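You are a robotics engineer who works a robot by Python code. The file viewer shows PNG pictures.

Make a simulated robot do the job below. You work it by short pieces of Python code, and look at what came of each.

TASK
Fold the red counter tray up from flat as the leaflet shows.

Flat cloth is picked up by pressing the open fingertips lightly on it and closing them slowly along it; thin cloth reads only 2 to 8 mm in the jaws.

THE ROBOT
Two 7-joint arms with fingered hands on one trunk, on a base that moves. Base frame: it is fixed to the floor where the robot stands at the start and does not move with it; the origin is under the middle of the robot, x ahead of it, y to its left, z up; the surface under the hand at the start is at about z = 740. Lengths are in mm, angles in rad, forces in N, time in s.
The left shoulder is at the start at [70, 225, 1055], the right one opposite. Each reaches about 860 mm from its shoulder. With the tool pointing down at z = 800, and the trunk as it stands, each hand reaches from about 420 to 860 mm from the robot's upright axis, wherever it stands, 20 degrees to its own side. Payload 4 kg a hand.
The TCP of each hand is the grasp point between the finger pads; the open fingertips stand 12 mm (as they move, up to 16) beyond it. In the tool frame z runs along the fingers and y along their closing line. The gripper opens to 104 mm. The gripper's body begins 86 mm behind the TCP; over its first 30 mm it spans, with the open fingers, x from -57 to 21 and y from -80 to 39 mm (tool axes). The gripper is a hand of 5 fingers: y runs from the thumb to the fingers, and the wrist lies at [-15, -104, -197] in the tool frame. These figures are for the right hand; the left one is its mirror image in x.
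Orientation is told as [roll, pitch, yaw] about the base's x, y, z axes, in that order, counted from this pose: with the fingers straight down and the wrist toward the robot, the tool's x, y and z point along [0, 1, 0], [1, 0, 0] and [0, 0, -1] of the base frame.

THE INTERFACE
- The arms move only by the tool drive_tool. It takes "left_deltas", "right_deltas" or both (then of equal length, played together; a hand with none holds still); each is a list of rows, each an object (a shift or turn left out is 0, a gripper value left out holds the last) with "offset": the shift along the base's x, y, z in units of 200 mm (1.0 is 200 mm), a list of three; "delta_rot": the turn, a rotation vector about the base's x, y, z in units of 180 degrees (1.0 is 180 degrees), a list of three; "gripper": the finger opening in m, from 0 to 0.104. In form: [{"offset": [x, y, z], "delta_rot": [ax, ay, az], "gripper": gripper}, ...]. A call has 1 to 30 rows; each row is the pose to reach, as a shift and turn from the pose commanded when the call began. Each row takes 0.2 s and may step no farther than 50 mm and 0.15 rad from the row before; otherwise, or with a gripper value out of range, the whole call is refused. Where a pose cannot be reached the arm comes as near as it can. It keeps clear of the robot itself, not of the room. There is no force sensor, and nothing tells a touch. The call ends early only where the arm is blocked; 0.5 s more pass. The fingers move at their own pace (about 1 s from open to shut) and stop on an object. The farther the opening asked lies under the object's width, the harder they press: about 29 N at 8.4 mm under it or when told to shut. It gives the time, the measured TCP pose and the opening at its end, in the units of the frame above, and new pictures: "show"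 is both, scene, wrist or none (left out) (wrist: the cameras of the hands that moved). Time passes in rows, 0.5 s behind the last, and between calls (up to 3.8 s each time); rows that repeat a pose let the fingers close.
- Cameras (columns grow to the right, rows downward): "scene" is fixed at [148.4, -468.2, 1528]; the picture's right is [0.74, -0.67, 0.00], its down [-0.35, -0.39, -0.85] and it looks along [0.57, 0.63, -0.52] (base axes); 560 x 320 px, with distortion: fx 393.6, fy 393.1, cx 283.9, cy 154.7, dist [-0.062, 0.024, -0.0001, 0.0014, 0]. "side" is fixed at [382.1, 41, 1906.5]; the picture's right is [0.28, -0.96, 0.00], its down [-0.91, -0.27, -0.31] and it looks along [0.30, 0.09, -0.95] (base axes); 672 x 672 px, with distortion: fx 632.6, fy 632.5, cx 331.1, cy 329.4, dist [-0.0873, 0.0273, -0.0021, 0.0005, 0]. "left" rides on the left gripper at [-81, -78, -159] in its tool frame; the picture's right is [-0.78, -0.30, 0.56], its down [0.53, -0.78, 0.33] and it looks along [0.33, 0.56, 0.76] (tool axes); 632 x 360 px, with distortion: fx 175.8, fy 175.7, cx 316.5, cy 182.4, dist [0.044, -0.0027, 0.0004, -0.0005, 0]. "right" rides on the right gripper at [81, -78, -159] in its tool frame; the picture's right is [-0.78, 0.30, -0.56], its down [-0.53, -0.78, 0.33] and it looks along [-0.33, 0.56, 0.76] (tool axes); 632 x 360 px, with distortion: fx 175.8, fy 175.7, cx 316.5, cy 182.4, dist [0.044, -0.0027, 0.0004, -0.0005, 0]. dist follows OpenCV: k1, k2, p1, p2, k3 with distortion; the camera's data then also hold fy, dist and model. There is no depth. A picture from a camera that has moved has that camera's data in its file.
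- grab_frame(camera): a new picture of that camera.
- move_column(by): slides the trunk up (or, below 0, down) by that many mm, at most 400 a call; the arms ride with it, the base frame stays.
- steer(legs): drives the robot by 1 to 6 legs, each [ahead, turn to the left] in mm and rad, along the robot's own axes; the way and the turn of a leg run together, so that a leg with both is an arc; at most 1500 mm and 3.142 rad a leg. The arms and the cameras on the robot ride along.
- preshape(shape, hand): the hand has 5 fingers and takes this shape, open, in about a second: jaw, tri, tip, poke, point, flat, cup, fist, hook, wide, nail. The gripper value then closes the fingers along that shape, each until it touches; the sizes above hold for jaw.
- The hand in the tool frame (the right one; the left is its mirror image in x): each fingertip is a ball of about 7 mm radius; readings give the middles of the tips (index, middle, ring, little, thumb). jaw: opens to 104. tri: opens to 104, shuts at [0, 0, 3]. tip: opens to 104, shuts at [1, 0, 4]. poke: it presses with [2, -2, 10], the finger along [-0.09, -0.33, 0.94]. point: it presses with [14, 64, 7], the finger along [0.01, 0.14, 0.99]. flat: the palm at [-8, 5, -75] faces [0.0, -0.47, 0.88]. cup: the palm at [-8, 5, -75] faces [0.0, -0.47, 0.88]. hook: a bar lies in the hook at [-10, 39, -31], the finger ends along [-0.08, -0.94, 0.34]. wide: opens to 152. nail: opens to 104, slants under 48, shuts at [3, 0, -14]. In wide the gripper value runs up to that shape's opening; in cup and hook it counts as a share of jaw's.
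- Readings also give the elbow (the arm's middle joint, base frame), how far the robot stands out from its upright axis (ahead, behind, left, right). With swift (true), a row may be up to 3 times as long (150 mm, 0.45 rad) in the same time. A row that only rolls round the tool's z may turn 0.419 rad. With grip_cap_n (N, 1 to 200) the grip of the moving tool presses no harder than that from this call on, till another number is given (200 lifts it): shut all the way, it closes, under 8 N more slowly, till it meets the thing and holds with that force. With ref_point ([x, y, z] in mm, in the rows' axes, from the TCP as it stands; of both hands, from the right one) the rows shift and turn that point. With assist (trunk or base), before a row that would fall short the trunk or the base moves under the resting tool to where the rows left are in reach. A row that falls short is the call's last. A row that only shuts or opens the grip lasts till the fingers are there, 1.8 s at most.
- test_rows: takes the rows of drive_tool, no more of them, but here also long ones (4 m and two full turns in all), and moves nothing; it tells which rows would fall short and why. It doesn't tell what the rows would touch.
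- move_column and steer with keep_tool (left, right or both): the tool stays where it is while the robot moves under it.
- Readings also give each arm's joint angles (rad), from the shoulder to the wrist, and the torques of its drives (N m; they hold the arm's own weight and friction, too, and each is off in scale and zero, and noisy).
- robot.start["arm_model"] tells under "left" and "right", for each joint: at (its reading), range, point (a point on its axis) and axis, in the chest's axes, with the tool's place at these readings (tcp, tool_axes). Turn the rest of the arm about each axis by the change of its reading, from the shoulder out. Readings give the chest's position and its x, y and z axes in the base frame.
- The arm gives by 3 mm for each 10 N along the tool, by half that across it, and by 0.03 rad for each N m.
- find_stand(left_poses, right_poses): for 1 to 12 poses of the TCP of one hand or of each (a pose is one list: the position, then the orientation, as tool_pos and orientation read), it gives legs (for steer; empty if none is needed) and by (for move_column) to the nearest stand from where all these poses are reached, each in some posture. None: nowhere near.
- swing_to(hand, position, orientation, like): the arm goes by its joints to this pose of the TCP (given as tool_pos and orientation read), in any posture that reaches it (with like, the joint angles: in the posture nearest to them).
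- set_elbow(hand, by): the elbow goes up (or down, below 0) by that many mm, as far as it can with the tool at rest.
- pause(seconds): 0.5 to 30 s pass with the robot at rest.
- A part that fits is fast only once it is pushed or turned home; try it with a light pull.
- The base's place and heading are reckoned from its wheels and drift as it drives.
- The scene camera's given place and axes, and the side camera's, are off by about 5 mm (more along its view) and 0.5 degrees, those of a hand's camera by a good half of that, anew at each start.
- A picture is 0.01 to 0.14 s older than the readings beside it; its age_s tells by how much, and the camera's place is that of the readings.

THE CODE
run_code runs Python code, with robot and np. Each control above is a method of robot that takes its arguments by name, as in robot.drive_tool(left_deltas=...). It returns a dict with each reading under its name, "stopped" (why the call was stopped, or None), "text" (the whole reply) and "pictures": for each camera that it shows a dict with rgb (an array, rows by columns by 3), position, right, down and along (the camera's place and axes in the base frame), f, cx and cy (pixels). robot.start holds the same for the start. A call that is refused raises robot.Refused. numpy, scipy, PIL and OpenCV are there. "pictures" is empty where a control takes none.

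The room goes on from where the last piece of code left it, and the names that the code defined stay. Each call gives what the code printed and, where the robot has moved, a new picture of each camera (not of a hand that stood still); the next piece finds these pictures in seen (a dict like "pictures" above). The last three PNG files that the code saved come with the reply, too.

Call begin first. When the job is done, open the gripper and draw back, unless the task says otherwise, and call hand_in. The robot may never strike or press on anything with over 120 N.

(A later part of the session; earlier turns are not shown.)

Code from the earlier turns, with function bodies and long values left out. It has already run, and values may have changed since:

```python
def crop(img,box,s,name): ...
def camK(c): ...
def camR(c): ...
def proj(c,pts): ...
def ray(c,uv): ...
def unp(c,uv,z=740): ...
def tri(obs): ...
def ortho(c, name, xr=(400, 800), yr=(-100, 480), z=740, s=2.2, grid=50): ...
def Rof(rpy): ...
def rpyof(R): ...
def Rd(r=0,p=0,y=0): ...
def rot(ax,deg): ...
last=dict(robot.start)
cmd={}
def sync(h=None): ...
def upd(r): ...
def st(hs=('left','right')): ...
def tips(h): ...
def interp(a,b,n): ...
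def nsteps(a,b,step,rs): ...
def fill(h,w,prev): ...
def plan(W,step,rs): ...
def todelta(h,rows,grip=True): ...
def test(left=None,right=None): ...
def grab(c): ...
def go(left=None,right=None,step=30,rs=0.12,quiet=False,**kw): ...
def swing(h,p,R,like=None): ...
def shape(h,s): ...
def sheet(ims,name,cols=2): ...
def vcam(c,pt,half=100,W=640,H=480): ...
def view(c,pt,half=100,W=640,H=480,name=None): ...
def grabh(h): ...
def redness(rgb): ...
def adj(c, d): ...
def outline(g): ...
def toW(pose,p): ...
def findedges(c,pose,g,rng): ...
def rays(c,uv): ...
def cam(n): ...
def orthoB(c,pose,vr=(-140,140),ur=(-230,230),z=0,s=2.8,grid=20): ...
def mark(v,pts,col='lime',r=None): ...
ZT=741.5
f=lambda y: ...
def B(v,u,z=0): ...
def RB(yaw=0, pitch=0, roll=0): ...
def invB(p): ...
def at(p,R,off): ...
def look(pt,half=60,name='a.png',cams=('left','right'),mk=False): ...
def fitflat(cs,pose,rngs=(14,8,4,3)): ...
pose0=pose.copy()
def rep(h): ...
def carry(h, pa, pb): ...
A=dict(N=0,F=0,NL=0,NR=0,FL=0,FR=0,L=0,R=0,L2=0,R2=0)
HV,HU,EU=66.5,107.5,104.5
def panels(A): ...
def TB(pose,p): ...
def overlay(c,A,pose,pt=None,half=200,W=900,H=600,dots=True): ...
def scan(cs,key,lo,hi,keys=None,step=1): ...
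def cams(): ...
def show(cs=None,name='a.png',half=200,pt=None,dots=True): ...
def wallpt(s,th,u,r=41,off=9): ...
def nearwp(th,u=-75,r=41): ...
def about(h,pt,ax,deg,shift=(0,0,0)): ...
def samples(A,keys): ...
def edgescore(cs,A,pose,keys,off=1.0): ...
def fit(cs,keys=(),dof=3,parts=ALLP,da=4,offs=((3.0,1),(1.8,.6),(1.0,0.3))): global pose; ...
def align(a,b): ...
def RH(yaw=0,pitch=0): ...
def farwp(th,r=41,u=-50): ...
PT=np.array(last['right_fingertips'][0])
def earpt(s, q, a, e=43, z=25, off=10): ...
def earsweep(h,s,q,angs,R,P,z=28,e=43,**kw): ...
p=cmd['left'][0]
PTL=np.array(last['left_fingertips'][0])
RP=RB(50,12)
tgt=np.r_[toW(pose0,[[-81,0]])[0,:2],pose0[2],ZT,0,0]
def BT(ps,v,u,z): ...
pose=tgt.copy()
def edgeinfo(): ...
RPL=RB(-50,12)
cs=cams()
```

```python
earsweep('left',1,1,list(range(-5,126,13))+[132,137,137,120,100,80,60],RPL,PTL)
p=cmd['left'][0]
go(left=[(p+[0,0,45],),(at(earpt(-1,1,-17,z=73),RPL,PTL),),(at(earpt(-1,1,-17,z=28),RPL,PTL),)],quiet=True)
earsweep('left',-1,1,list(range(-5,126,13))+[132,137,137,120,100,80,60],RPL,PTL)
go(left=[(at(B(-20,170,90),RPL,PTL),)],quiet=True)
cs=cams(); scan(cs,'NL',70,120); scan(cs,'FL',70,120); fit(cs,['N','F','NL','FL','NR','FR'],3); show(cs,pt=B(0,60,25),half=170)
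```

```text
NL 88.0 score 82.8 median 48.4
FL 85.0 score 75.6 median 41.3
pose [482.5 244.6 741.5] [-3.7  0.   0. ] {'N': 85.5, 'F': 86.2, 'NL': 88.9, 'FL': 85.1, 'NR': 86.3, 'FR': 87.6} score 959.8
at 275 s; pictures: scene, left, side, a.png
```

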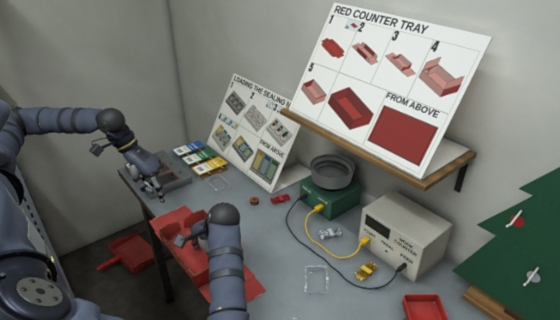

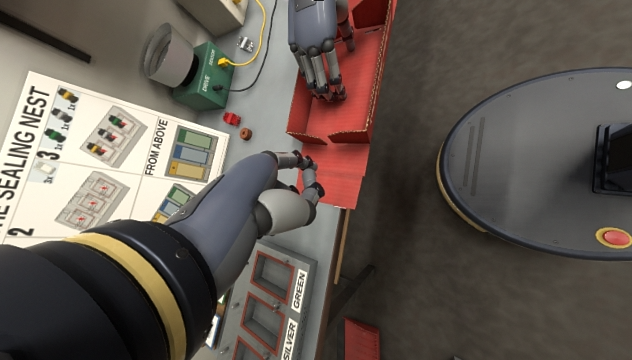

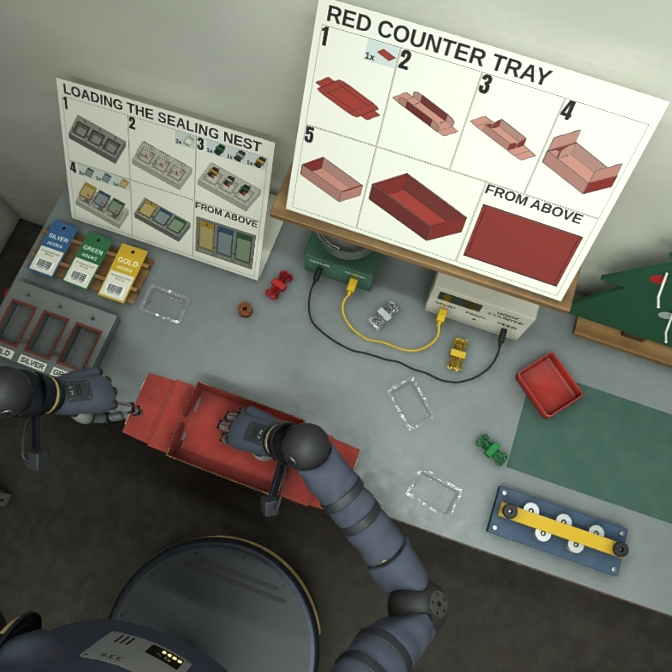

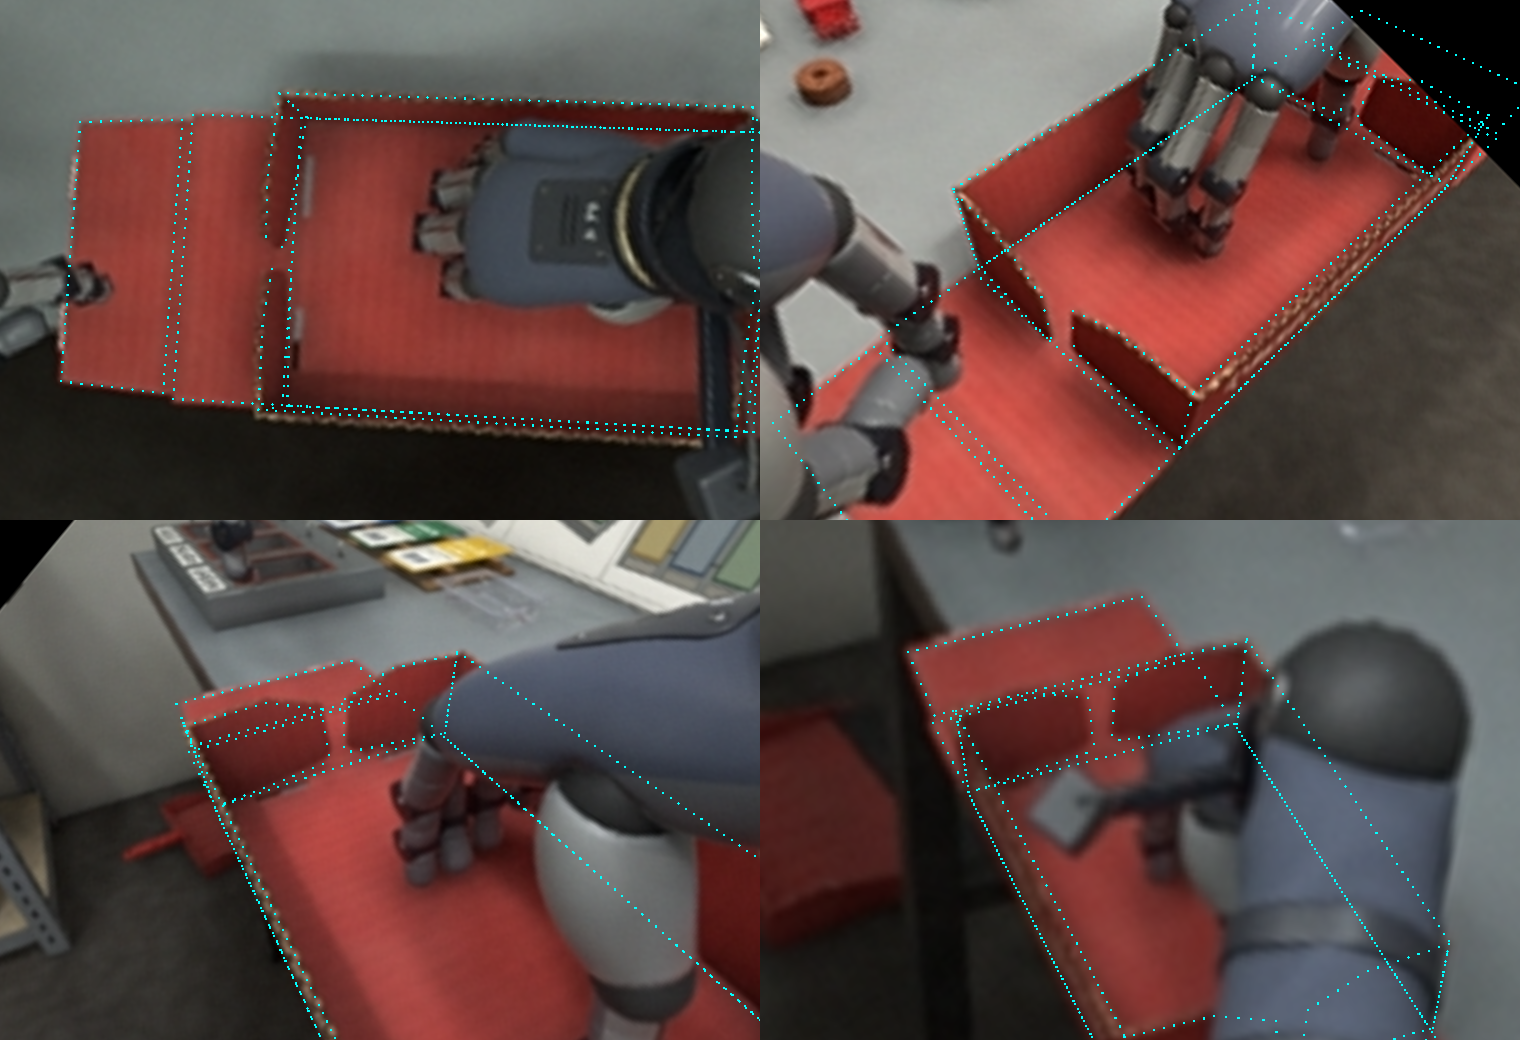

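```python
shape('left','nail'); go(left=[(None,None,44)],quiet=True); upd(robot.pause(seconds=0.8)); print(last['left_fingertips'])
THL=np.array(last['left_fingertips'][4])
RE=RB(-45,-25)
go(left=[(at(B(-78,228,70),RE,THL),RE),(at(B(-78,228,-13),RE,THL),RE)],quiet=True); rep('left')
go(left=[(at(B(-53,204,-13),RE,THL),RE)],step=10); rep('left')
cs=cams(); show(cs,pt=B(-20,170,10),half=130)
```

```text
left nail 90.1 [[-1.4, 58.0, 1.7], [9.6, -5.4, -47.2], [25.3, -8.0, -55.6], [37.7, -8.6, -63.8], [-1.2, -54.5, 3.3]]
[[-1.1, 29.5, -14.2], [8.9, -4.1, -46.8], [25.0, -7.1, -55.5], [36.9, -7.5, -61.4], [-0.5, -30.3, -14.8]]
left err [ 1.2  2.7 -0.9] tipsB [[-38.9, 191.8, 10.9], [-76.7, 230.9, -13.9]] tq [7.74, 11.0, 7.84, 3.88]
left [466.1 428.8 727.6] rpy [ -0.3 -25.2 -49.2] open 43.2 nail err [ 0.7  2.2 -0.3] [-0.3  0.1 -0.6]
left err [ 0.7  2.2 -0.3] tipsB [[-14.6, 167.3, 11.5], [-52.2, 206.5, -13.4]] tq [7.62, 13.47, 9.42, 4.57]
at 284 s; pictures: scene, left, side, a.png
```

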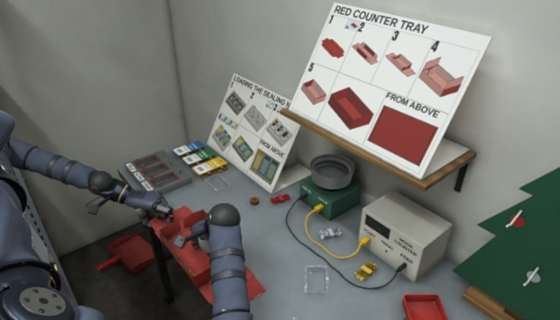

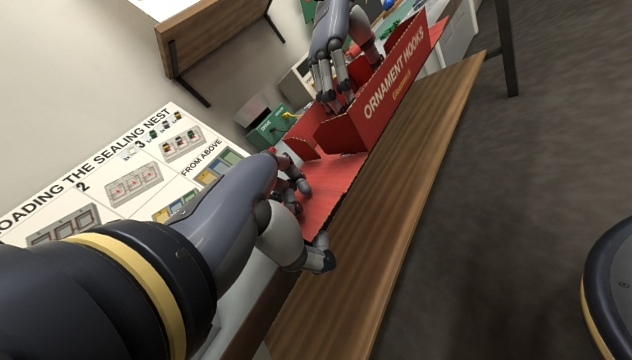

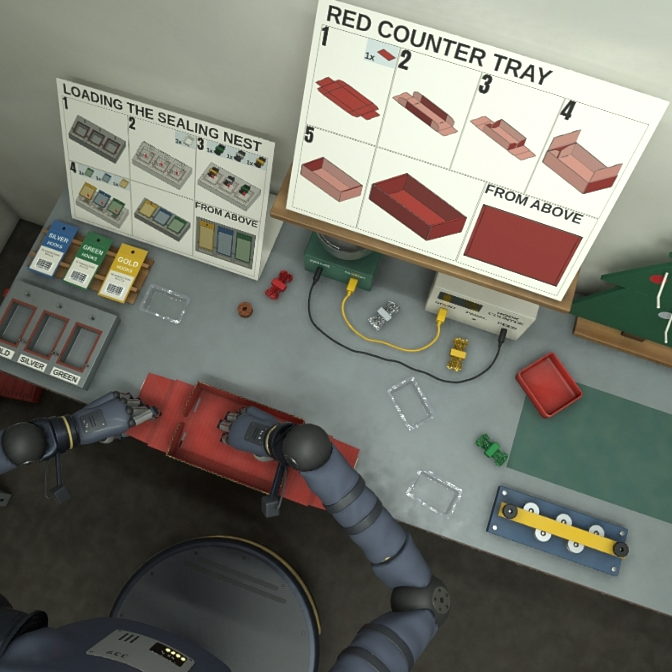

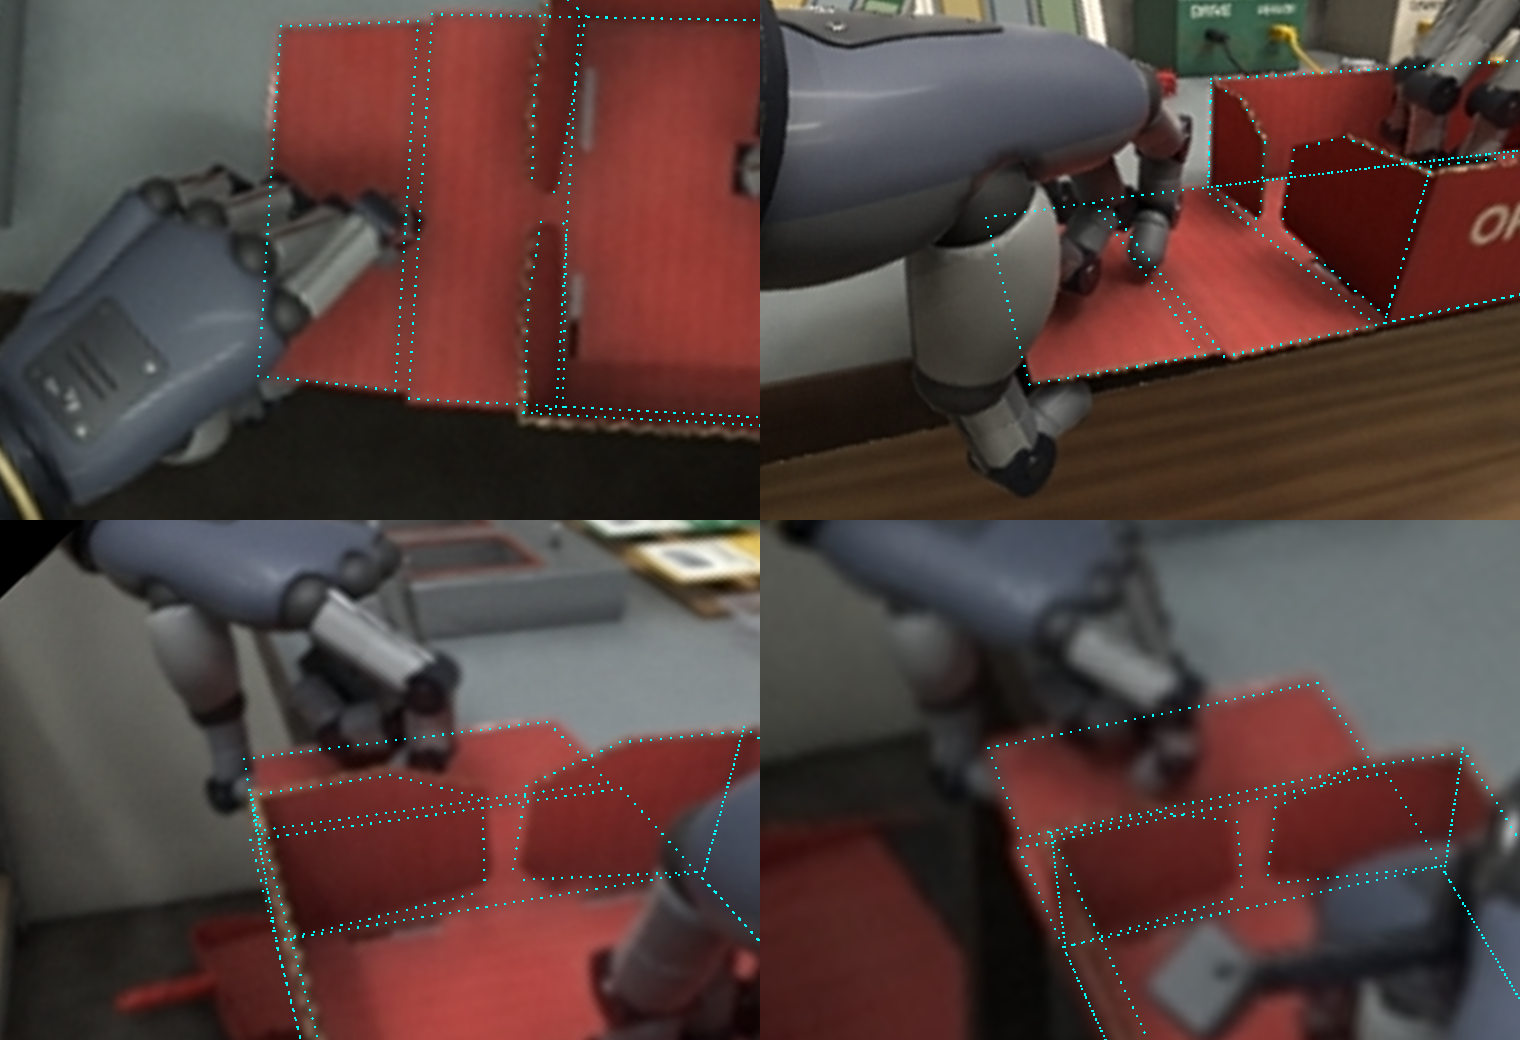

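```python
def endpt(q,th,v,r=95,off=9):
    t=np.radians(th); return B(v,q*(HU+r*np.cos(t)+off*np.sin(t)),-0.5+r*np.sin(t)-off*np.cos(t))
def endwp(q,th,P):
    R=RB(-q*np.interp(th,[15,70],[45,52]),np.interp(th,[20,90],[-25,-15]))
    return (at(endpt(q,th,np.interp(th,[15,45],[-52,-45]),np.interp(th,[0,60],[95,93])),R,P),R)
go(left=[endwp(1,t,THL) for t in range(0,51,5)],quiet=True); rep('left')
cs=cams(); A['L']=42;A['L2']=15; fit(cs,['L','L2'],3); show(cs,pt=B(0,130,40),half=150)
```

```text
left err [2.5 1.9 0.2] tipsB [[-6.6, 133.4, 86.1], [-42.4, 176.6, 65.4]] tq [10.18, 10.77, 9.11, 3.37]
pose [482.3 244.4 741.5] [-4.  0.  0.] {'L': 40.1, 'L2': 19.3} score 1007.6
at 286 s; pictures: scene, left, side, a.png
```

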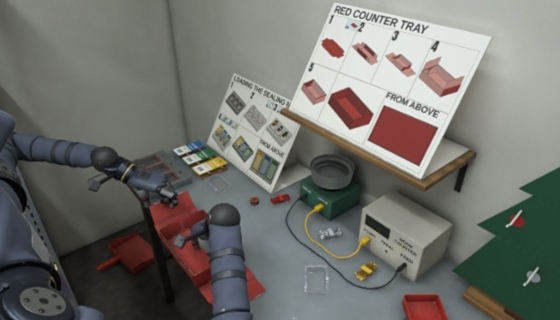

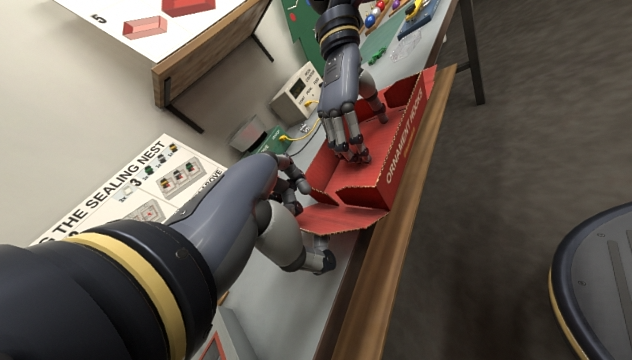

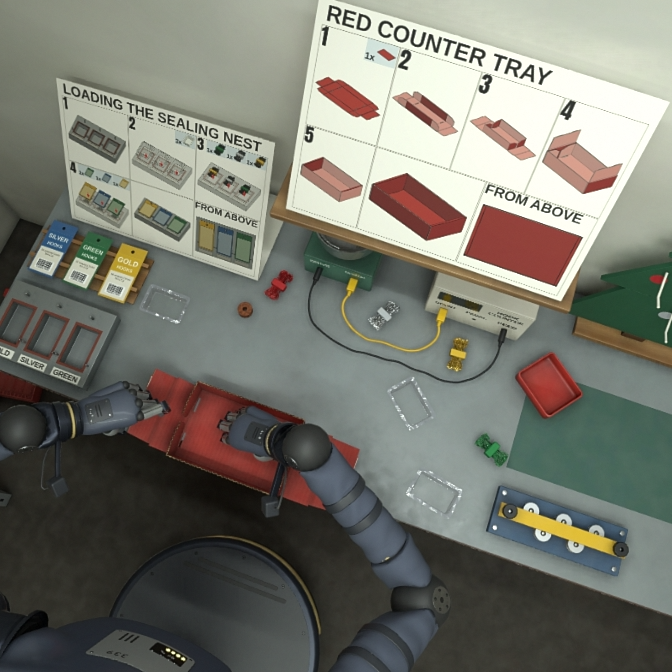

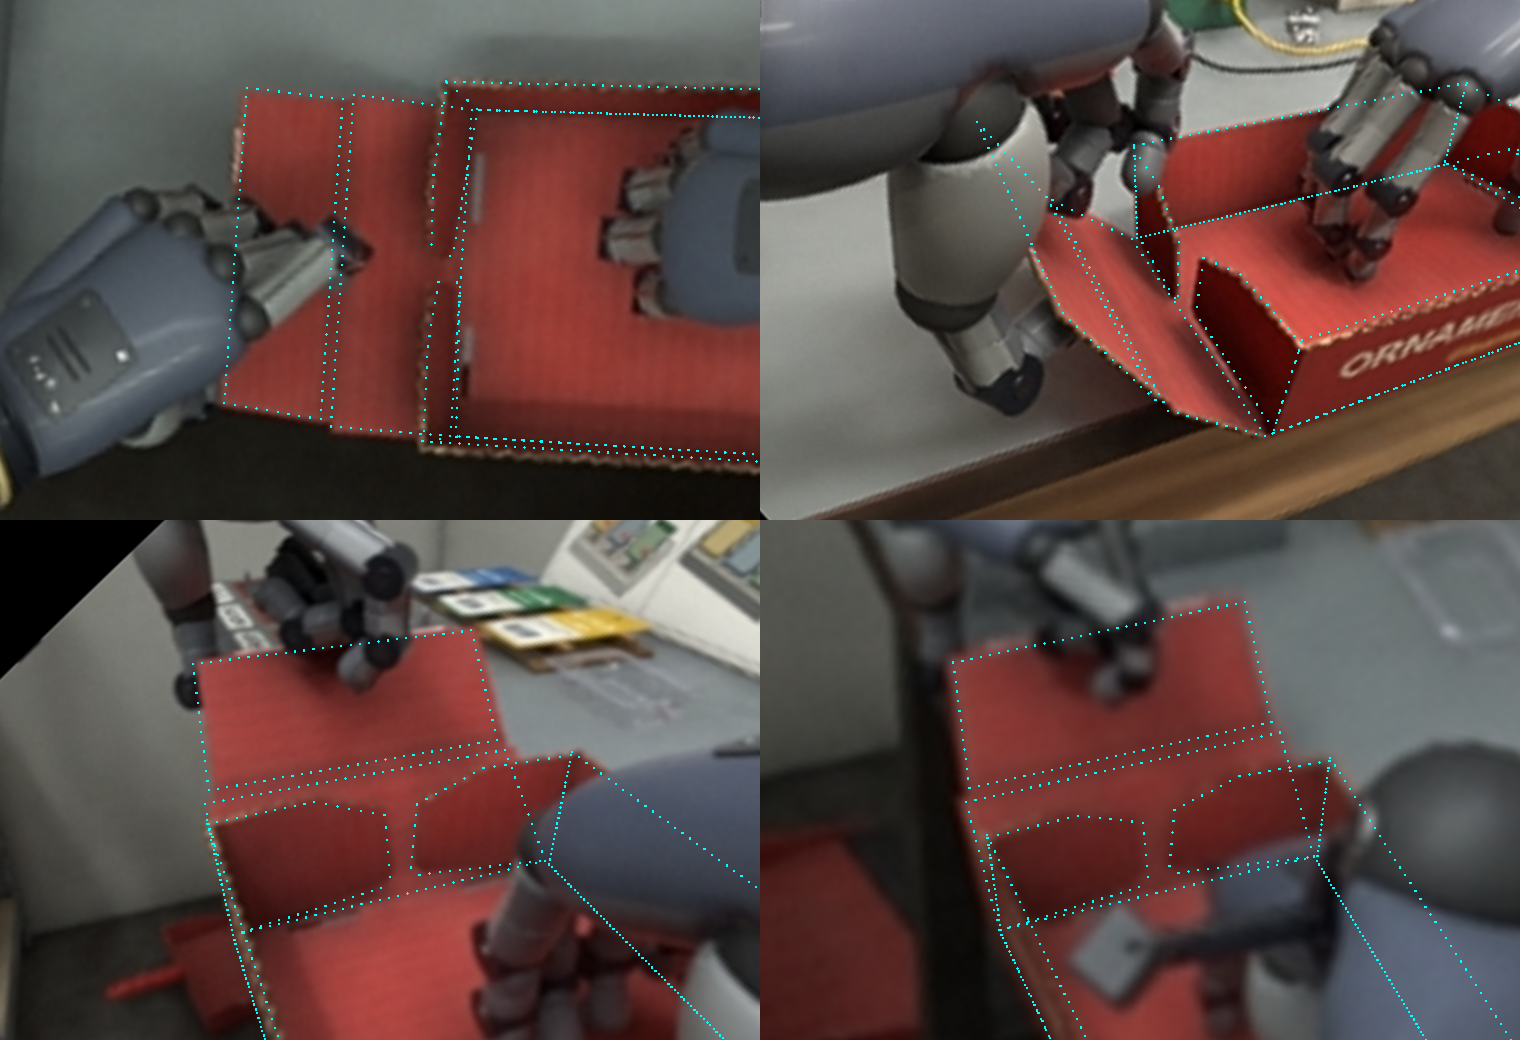

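```python
go(left=[endwp(1,t,THL) for t in range(55,101,5)],quiet=True); rep('left')
cs=cams(); A['L']=86;A['L2']=28; fit(cs,['L','L2'],3); show(cs,pt=B(0,110,50),half=150)
```

```text
left err [2.  1.9 0.7] tipsB [[-8.1, 56.2, 108.3], [-43.6, 102.3, 94.2]] tq [13.15, 4.97, 8.65, 2.87]
pose [481.4 244.7 741.5] [-3.5  0.   0. ] {'L': 91.6, 'L2': 31.3} score 944.5
at 289 s; pictures: scene, left, side, a.png
```

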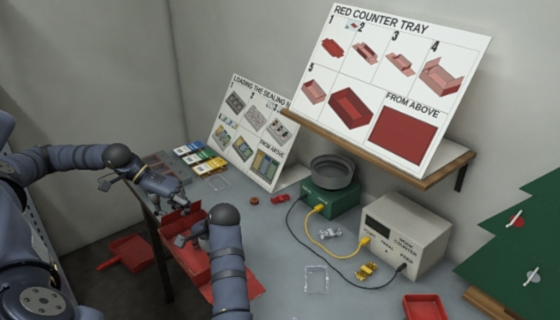

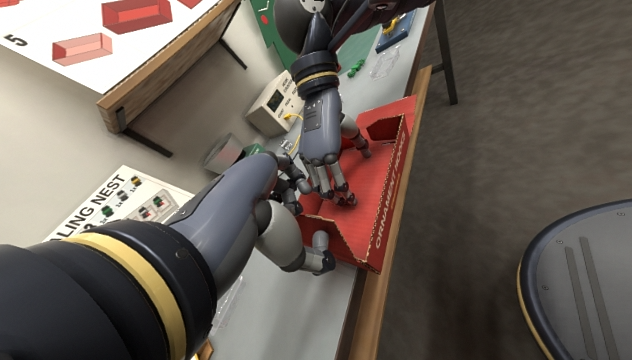

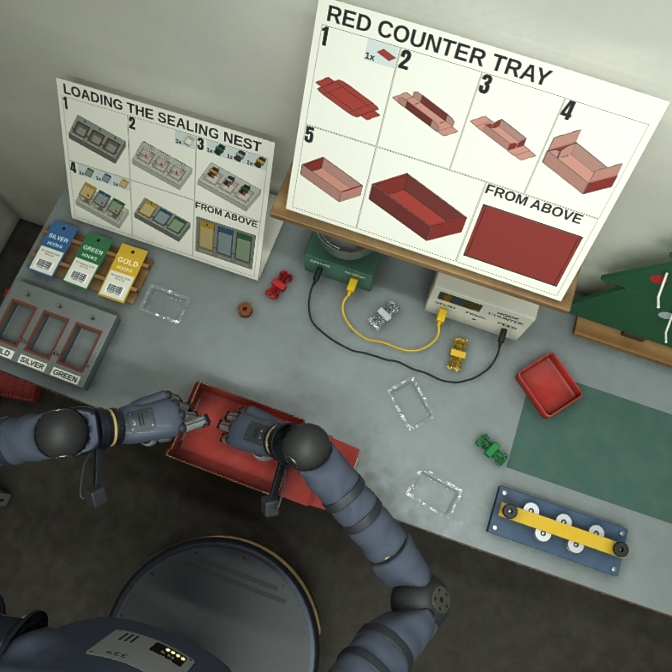

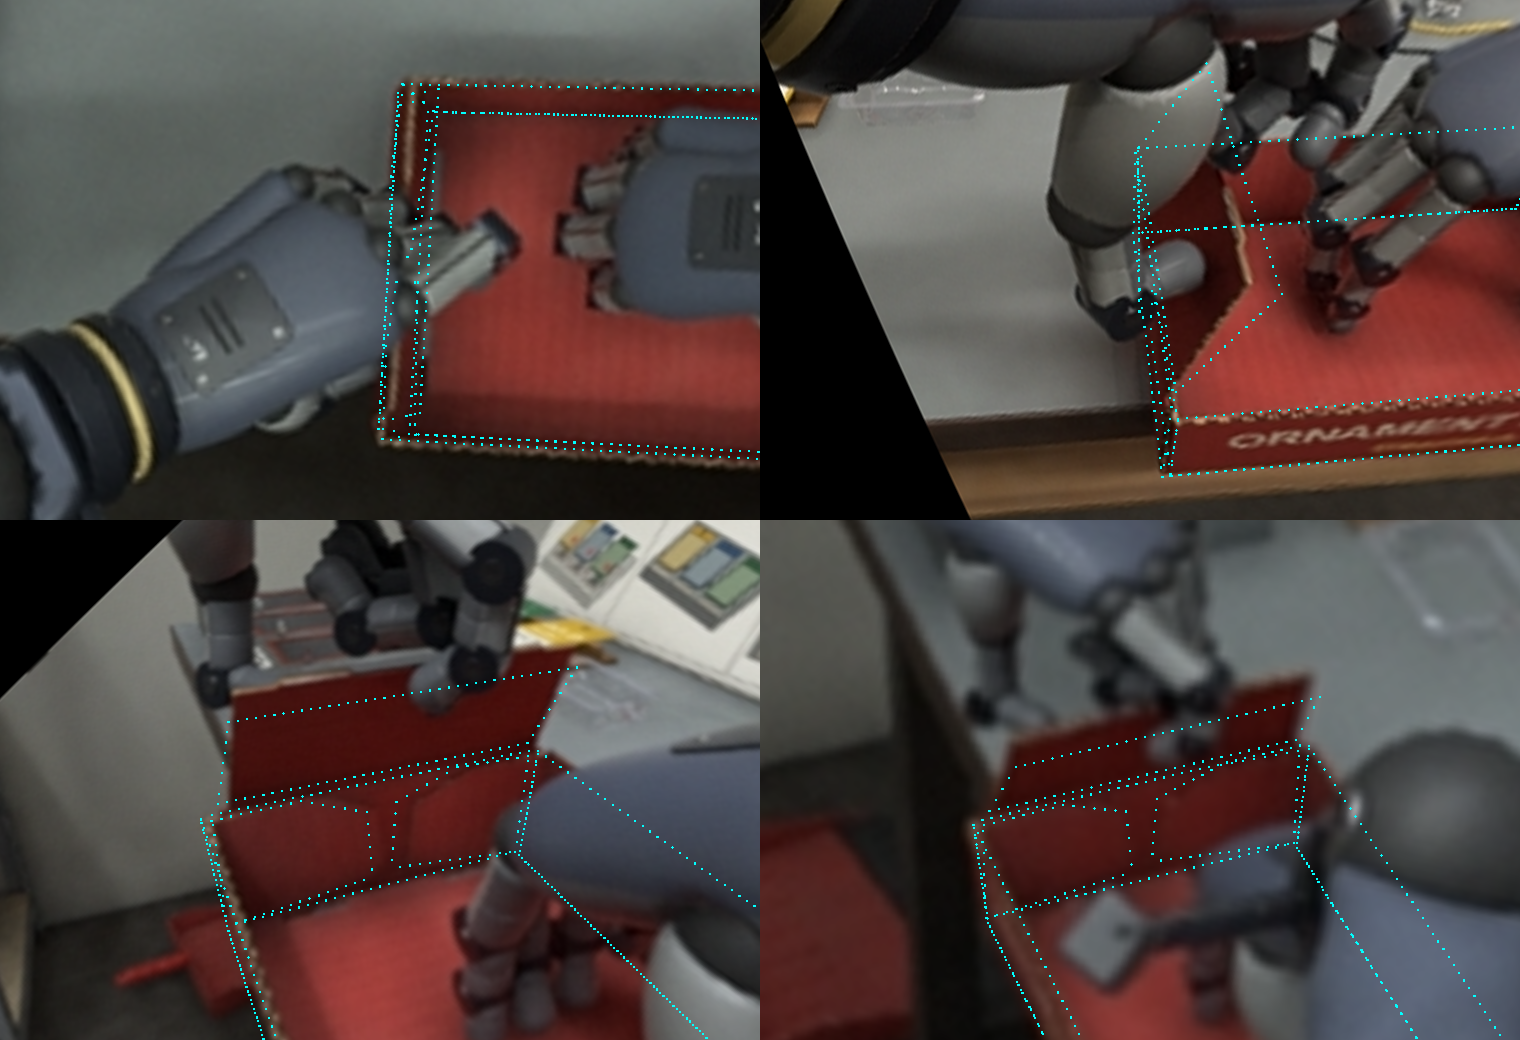

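```python
A['L']=88;A['L2']=22; fit(cs,['L','L2'],0,parts=['L','L2'],da=2)
go(left=[endwp(1,t,THL) for t in (103,106,106,106,100,90,80,70,60)],quiet=True)
p=cmd['left'][0]
go(left=[(p+B(0,6,0)-B(0,0,0)+[0,0,5],),(p+B(0,12,0)-B(0,0,0)+[0,0,60],),(B(-10,220,160),RB(-60,0))],quiet=True)
cs=cams(); scan(cs,'L',40,90); fit(cs,['L','L2'],3); show(cs,pt=B(0,110,50),half=150)
```

```text
pose [481.4 244.7 741.5] [-3.5  0.   0. ] {'L': 94.5, 'L2': 16.5} score 206.1
L 56.0 score 183.8 median 133.3
pose [482.  244.4 741.5] [-3.9  0.   0. ] {'L': 56.0, 'L2': 14.0} score 1007.3
at 293 s; pictures: scene, left, side, a.png
```

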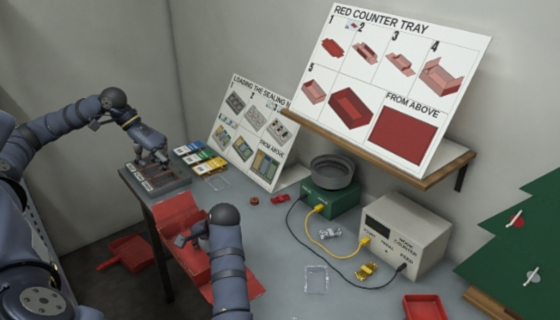

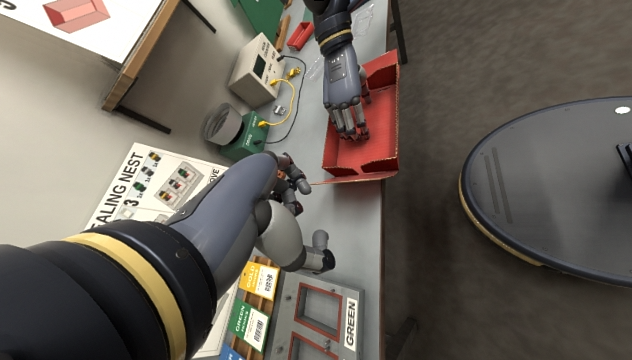

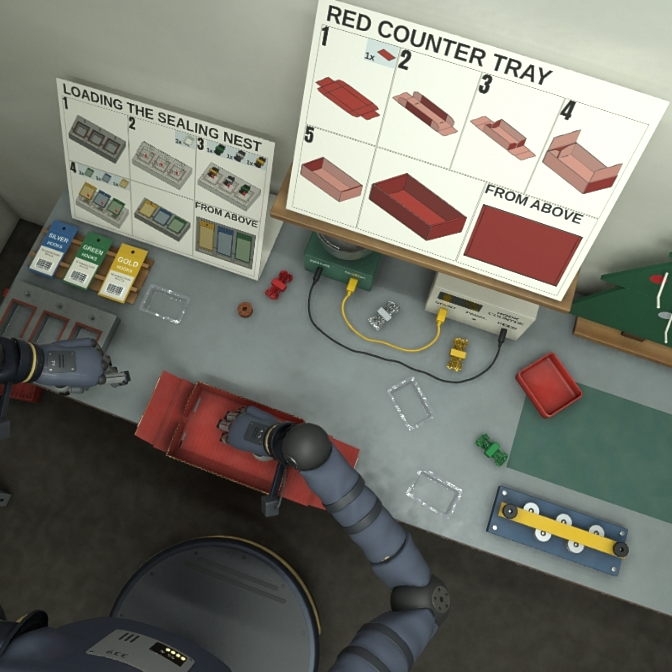

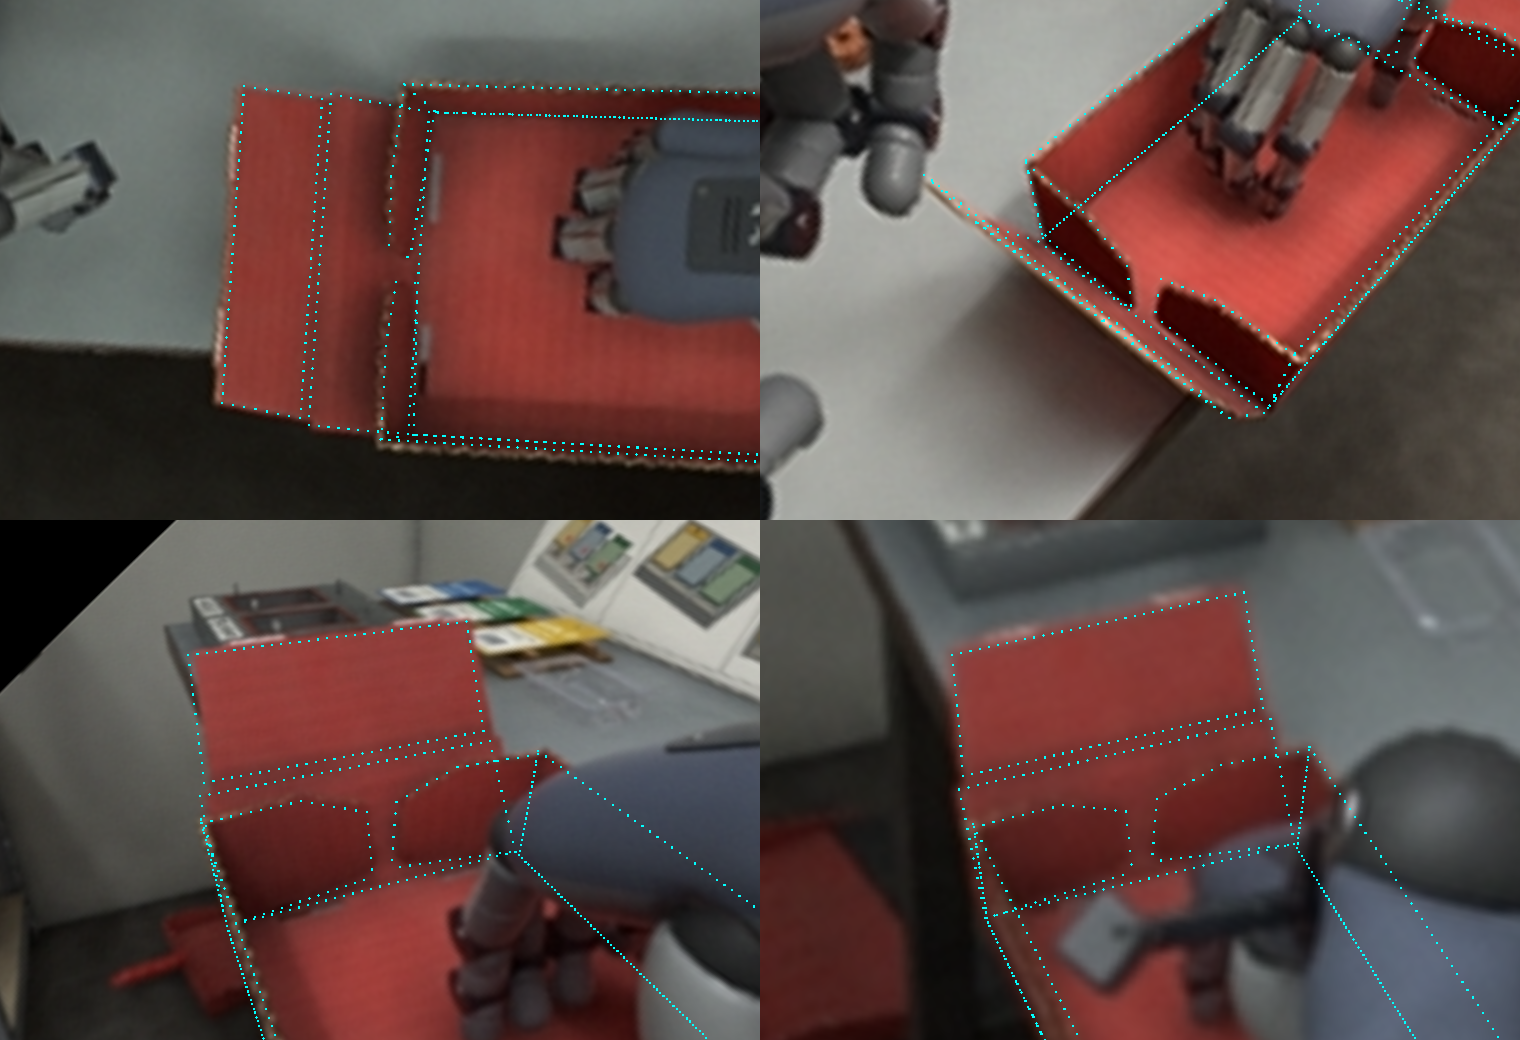

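```python
p=cmd['right'][0]
go(right=[(p+[0,0,12],),(p+[0,0,100],),(B(-30,-200,110),RB(50,-10))],quiet=True)
shape('right','nail'); shape('left','jaw')
go(right=[(None,None,44)],left=[(B(2,60,160),RB(-80),80),(B(2,26,130),RB(-88,-0.5))],quiet=True)
go(left=[(B(2,26,20),)],quiet=True); go(left=[(B(2,26,6),)],step=7,quiet=True); rep('left')
THR=np.array(last['right_fingertips'][4]); print(last['right_fingertips'])
cs=cams(); fit(cs,['L','L2','N','F'],3); edgeinfo()
RE=RB(45,-25)
go(right=[(at(B(-78,-228,70),RE,THR),RE),(at(B(-78,-228,-13),RE,THR),RE)],quiet=True); rep('right')
go(right=[(at(B(-53,-204,-13),RE,THR),RE)],step=10); rep('right')
cs=cams(); show(cs,pt=B(-20,-150,10),half=150)
```

```text
right nail 101.4 [[0.9, 56.3, 3.7], [-8.9, -2.5, -45.3], [-24.6, -8.2, -50.9], [-36.8, -8.4, -55.9], [0.4, -58.8, 2.0]]
left jaw 93.6 [[-6.0, 57.5, 3.2], [10.7, 53.9, 4.7], [28.2, 54.7, 1.2], [43.7, 46.6, -14.0], [-0.9, -58.3, 2.0]]
left err [1.2 1.8 5.3] tipsB [[-0.8, -18.9, 7.6], [15.8, -17.2, 8.4], [32.9, -18.8, 11.4], [48.1, -18.4, 26.6], [1.6, 77.2, 7.5]] tq [13.41, 2.97, 4.35, 2.69]
[[1.8, 28.5, -13.8], [-9.3, -3.0, -47.0], [-25.2, -7.6, -55.0], [-37.4, -8.4, -61.6], [0.8, -29.7, -15.6]]
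pose [482.  245.5 741.5] [-4.  0.  0.] {'L': 55.2, 'L2': 15.0, 'N': 85.1, 'F': 88.1} score 1004.8
u 205 edge at v -37.1; u 0 edge at v -36.6; u -205 edge at v -36.1; right err [-1.3 -0.5  0.6] tipsB [[-42.2, -190.1, 10.6], [-79.3, -228.6, -12.5]] tq [4.31, 9.32, 5.45, 5.35]
right [439.4  65.6 726. ] rpy [ -0.1 -25.1  41. ] open 43.7 nail err [-1.4 -1.5 -0.9] [ 0.  -0.1 -0. ]
right err [-1.4 -1.5 -0.9] tipsB [[-17.2, -167.1, 9.1], [-54.3, -205.6, -14.0]] tq [4.71, 8.48, 4.67, 5.23]
at 306 s; pictures: scene, right, left, side, a.png
```

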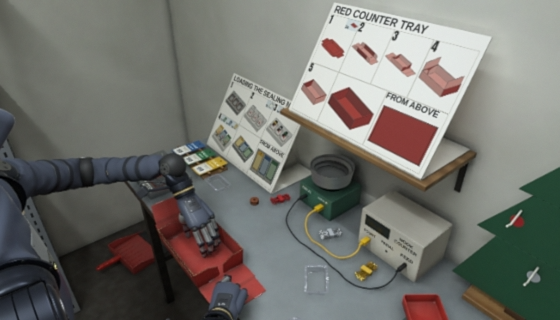

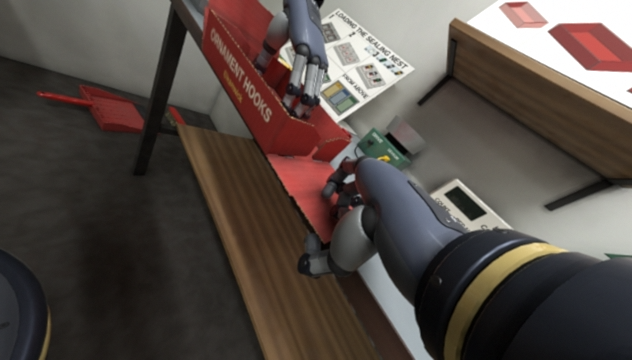

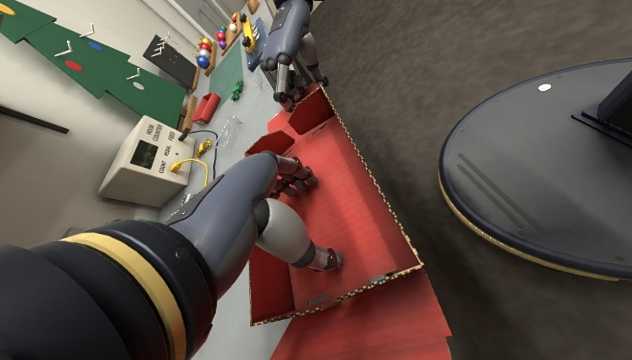

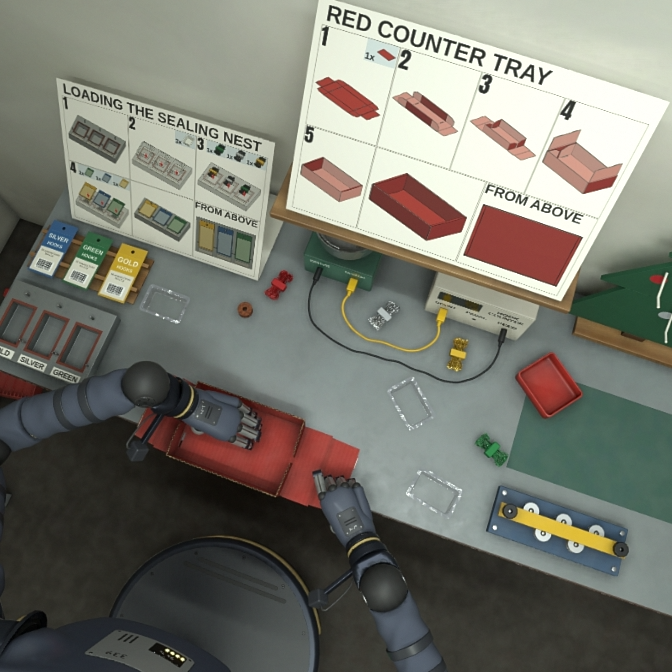

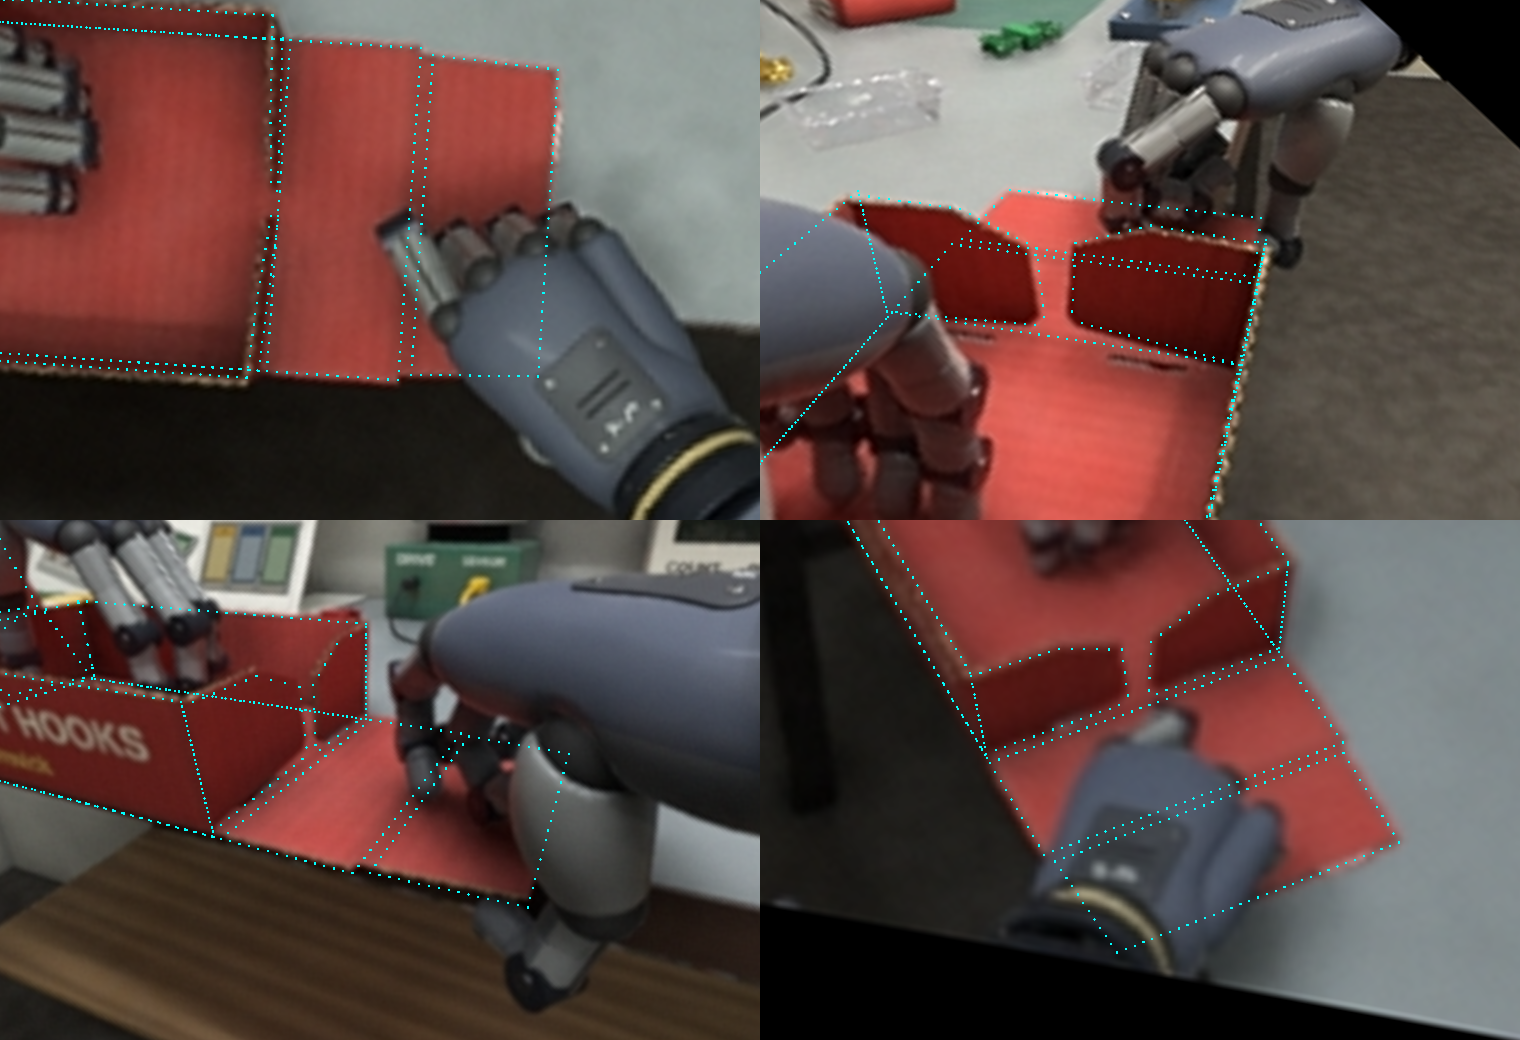

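```python
go(right=[endwp(-1,t,THR) for t in list(range(0,101,5))+[103,106,106]],quiet=True); rep('right')
cs=cams(); A['R']=90;A['R2']=30; fit(cs,['R','R2'],3); show(cs,pt=B(0,-110,50),half=150)
```

```text
right err [-0.7 -1.3  0.8] tipsB [[-11.5, -46.7, 105.5], [-45.7, -91.8, 92.1]] tq [9.52, 2.48, 4.61, 4.07]
pose [482.1 244.9 741.5] [-3.6  0.   0. ] {'R': 92.7, 'R2': 35.0} score 862.3
at 311 s; pictures: scene, right, side, a.png
```

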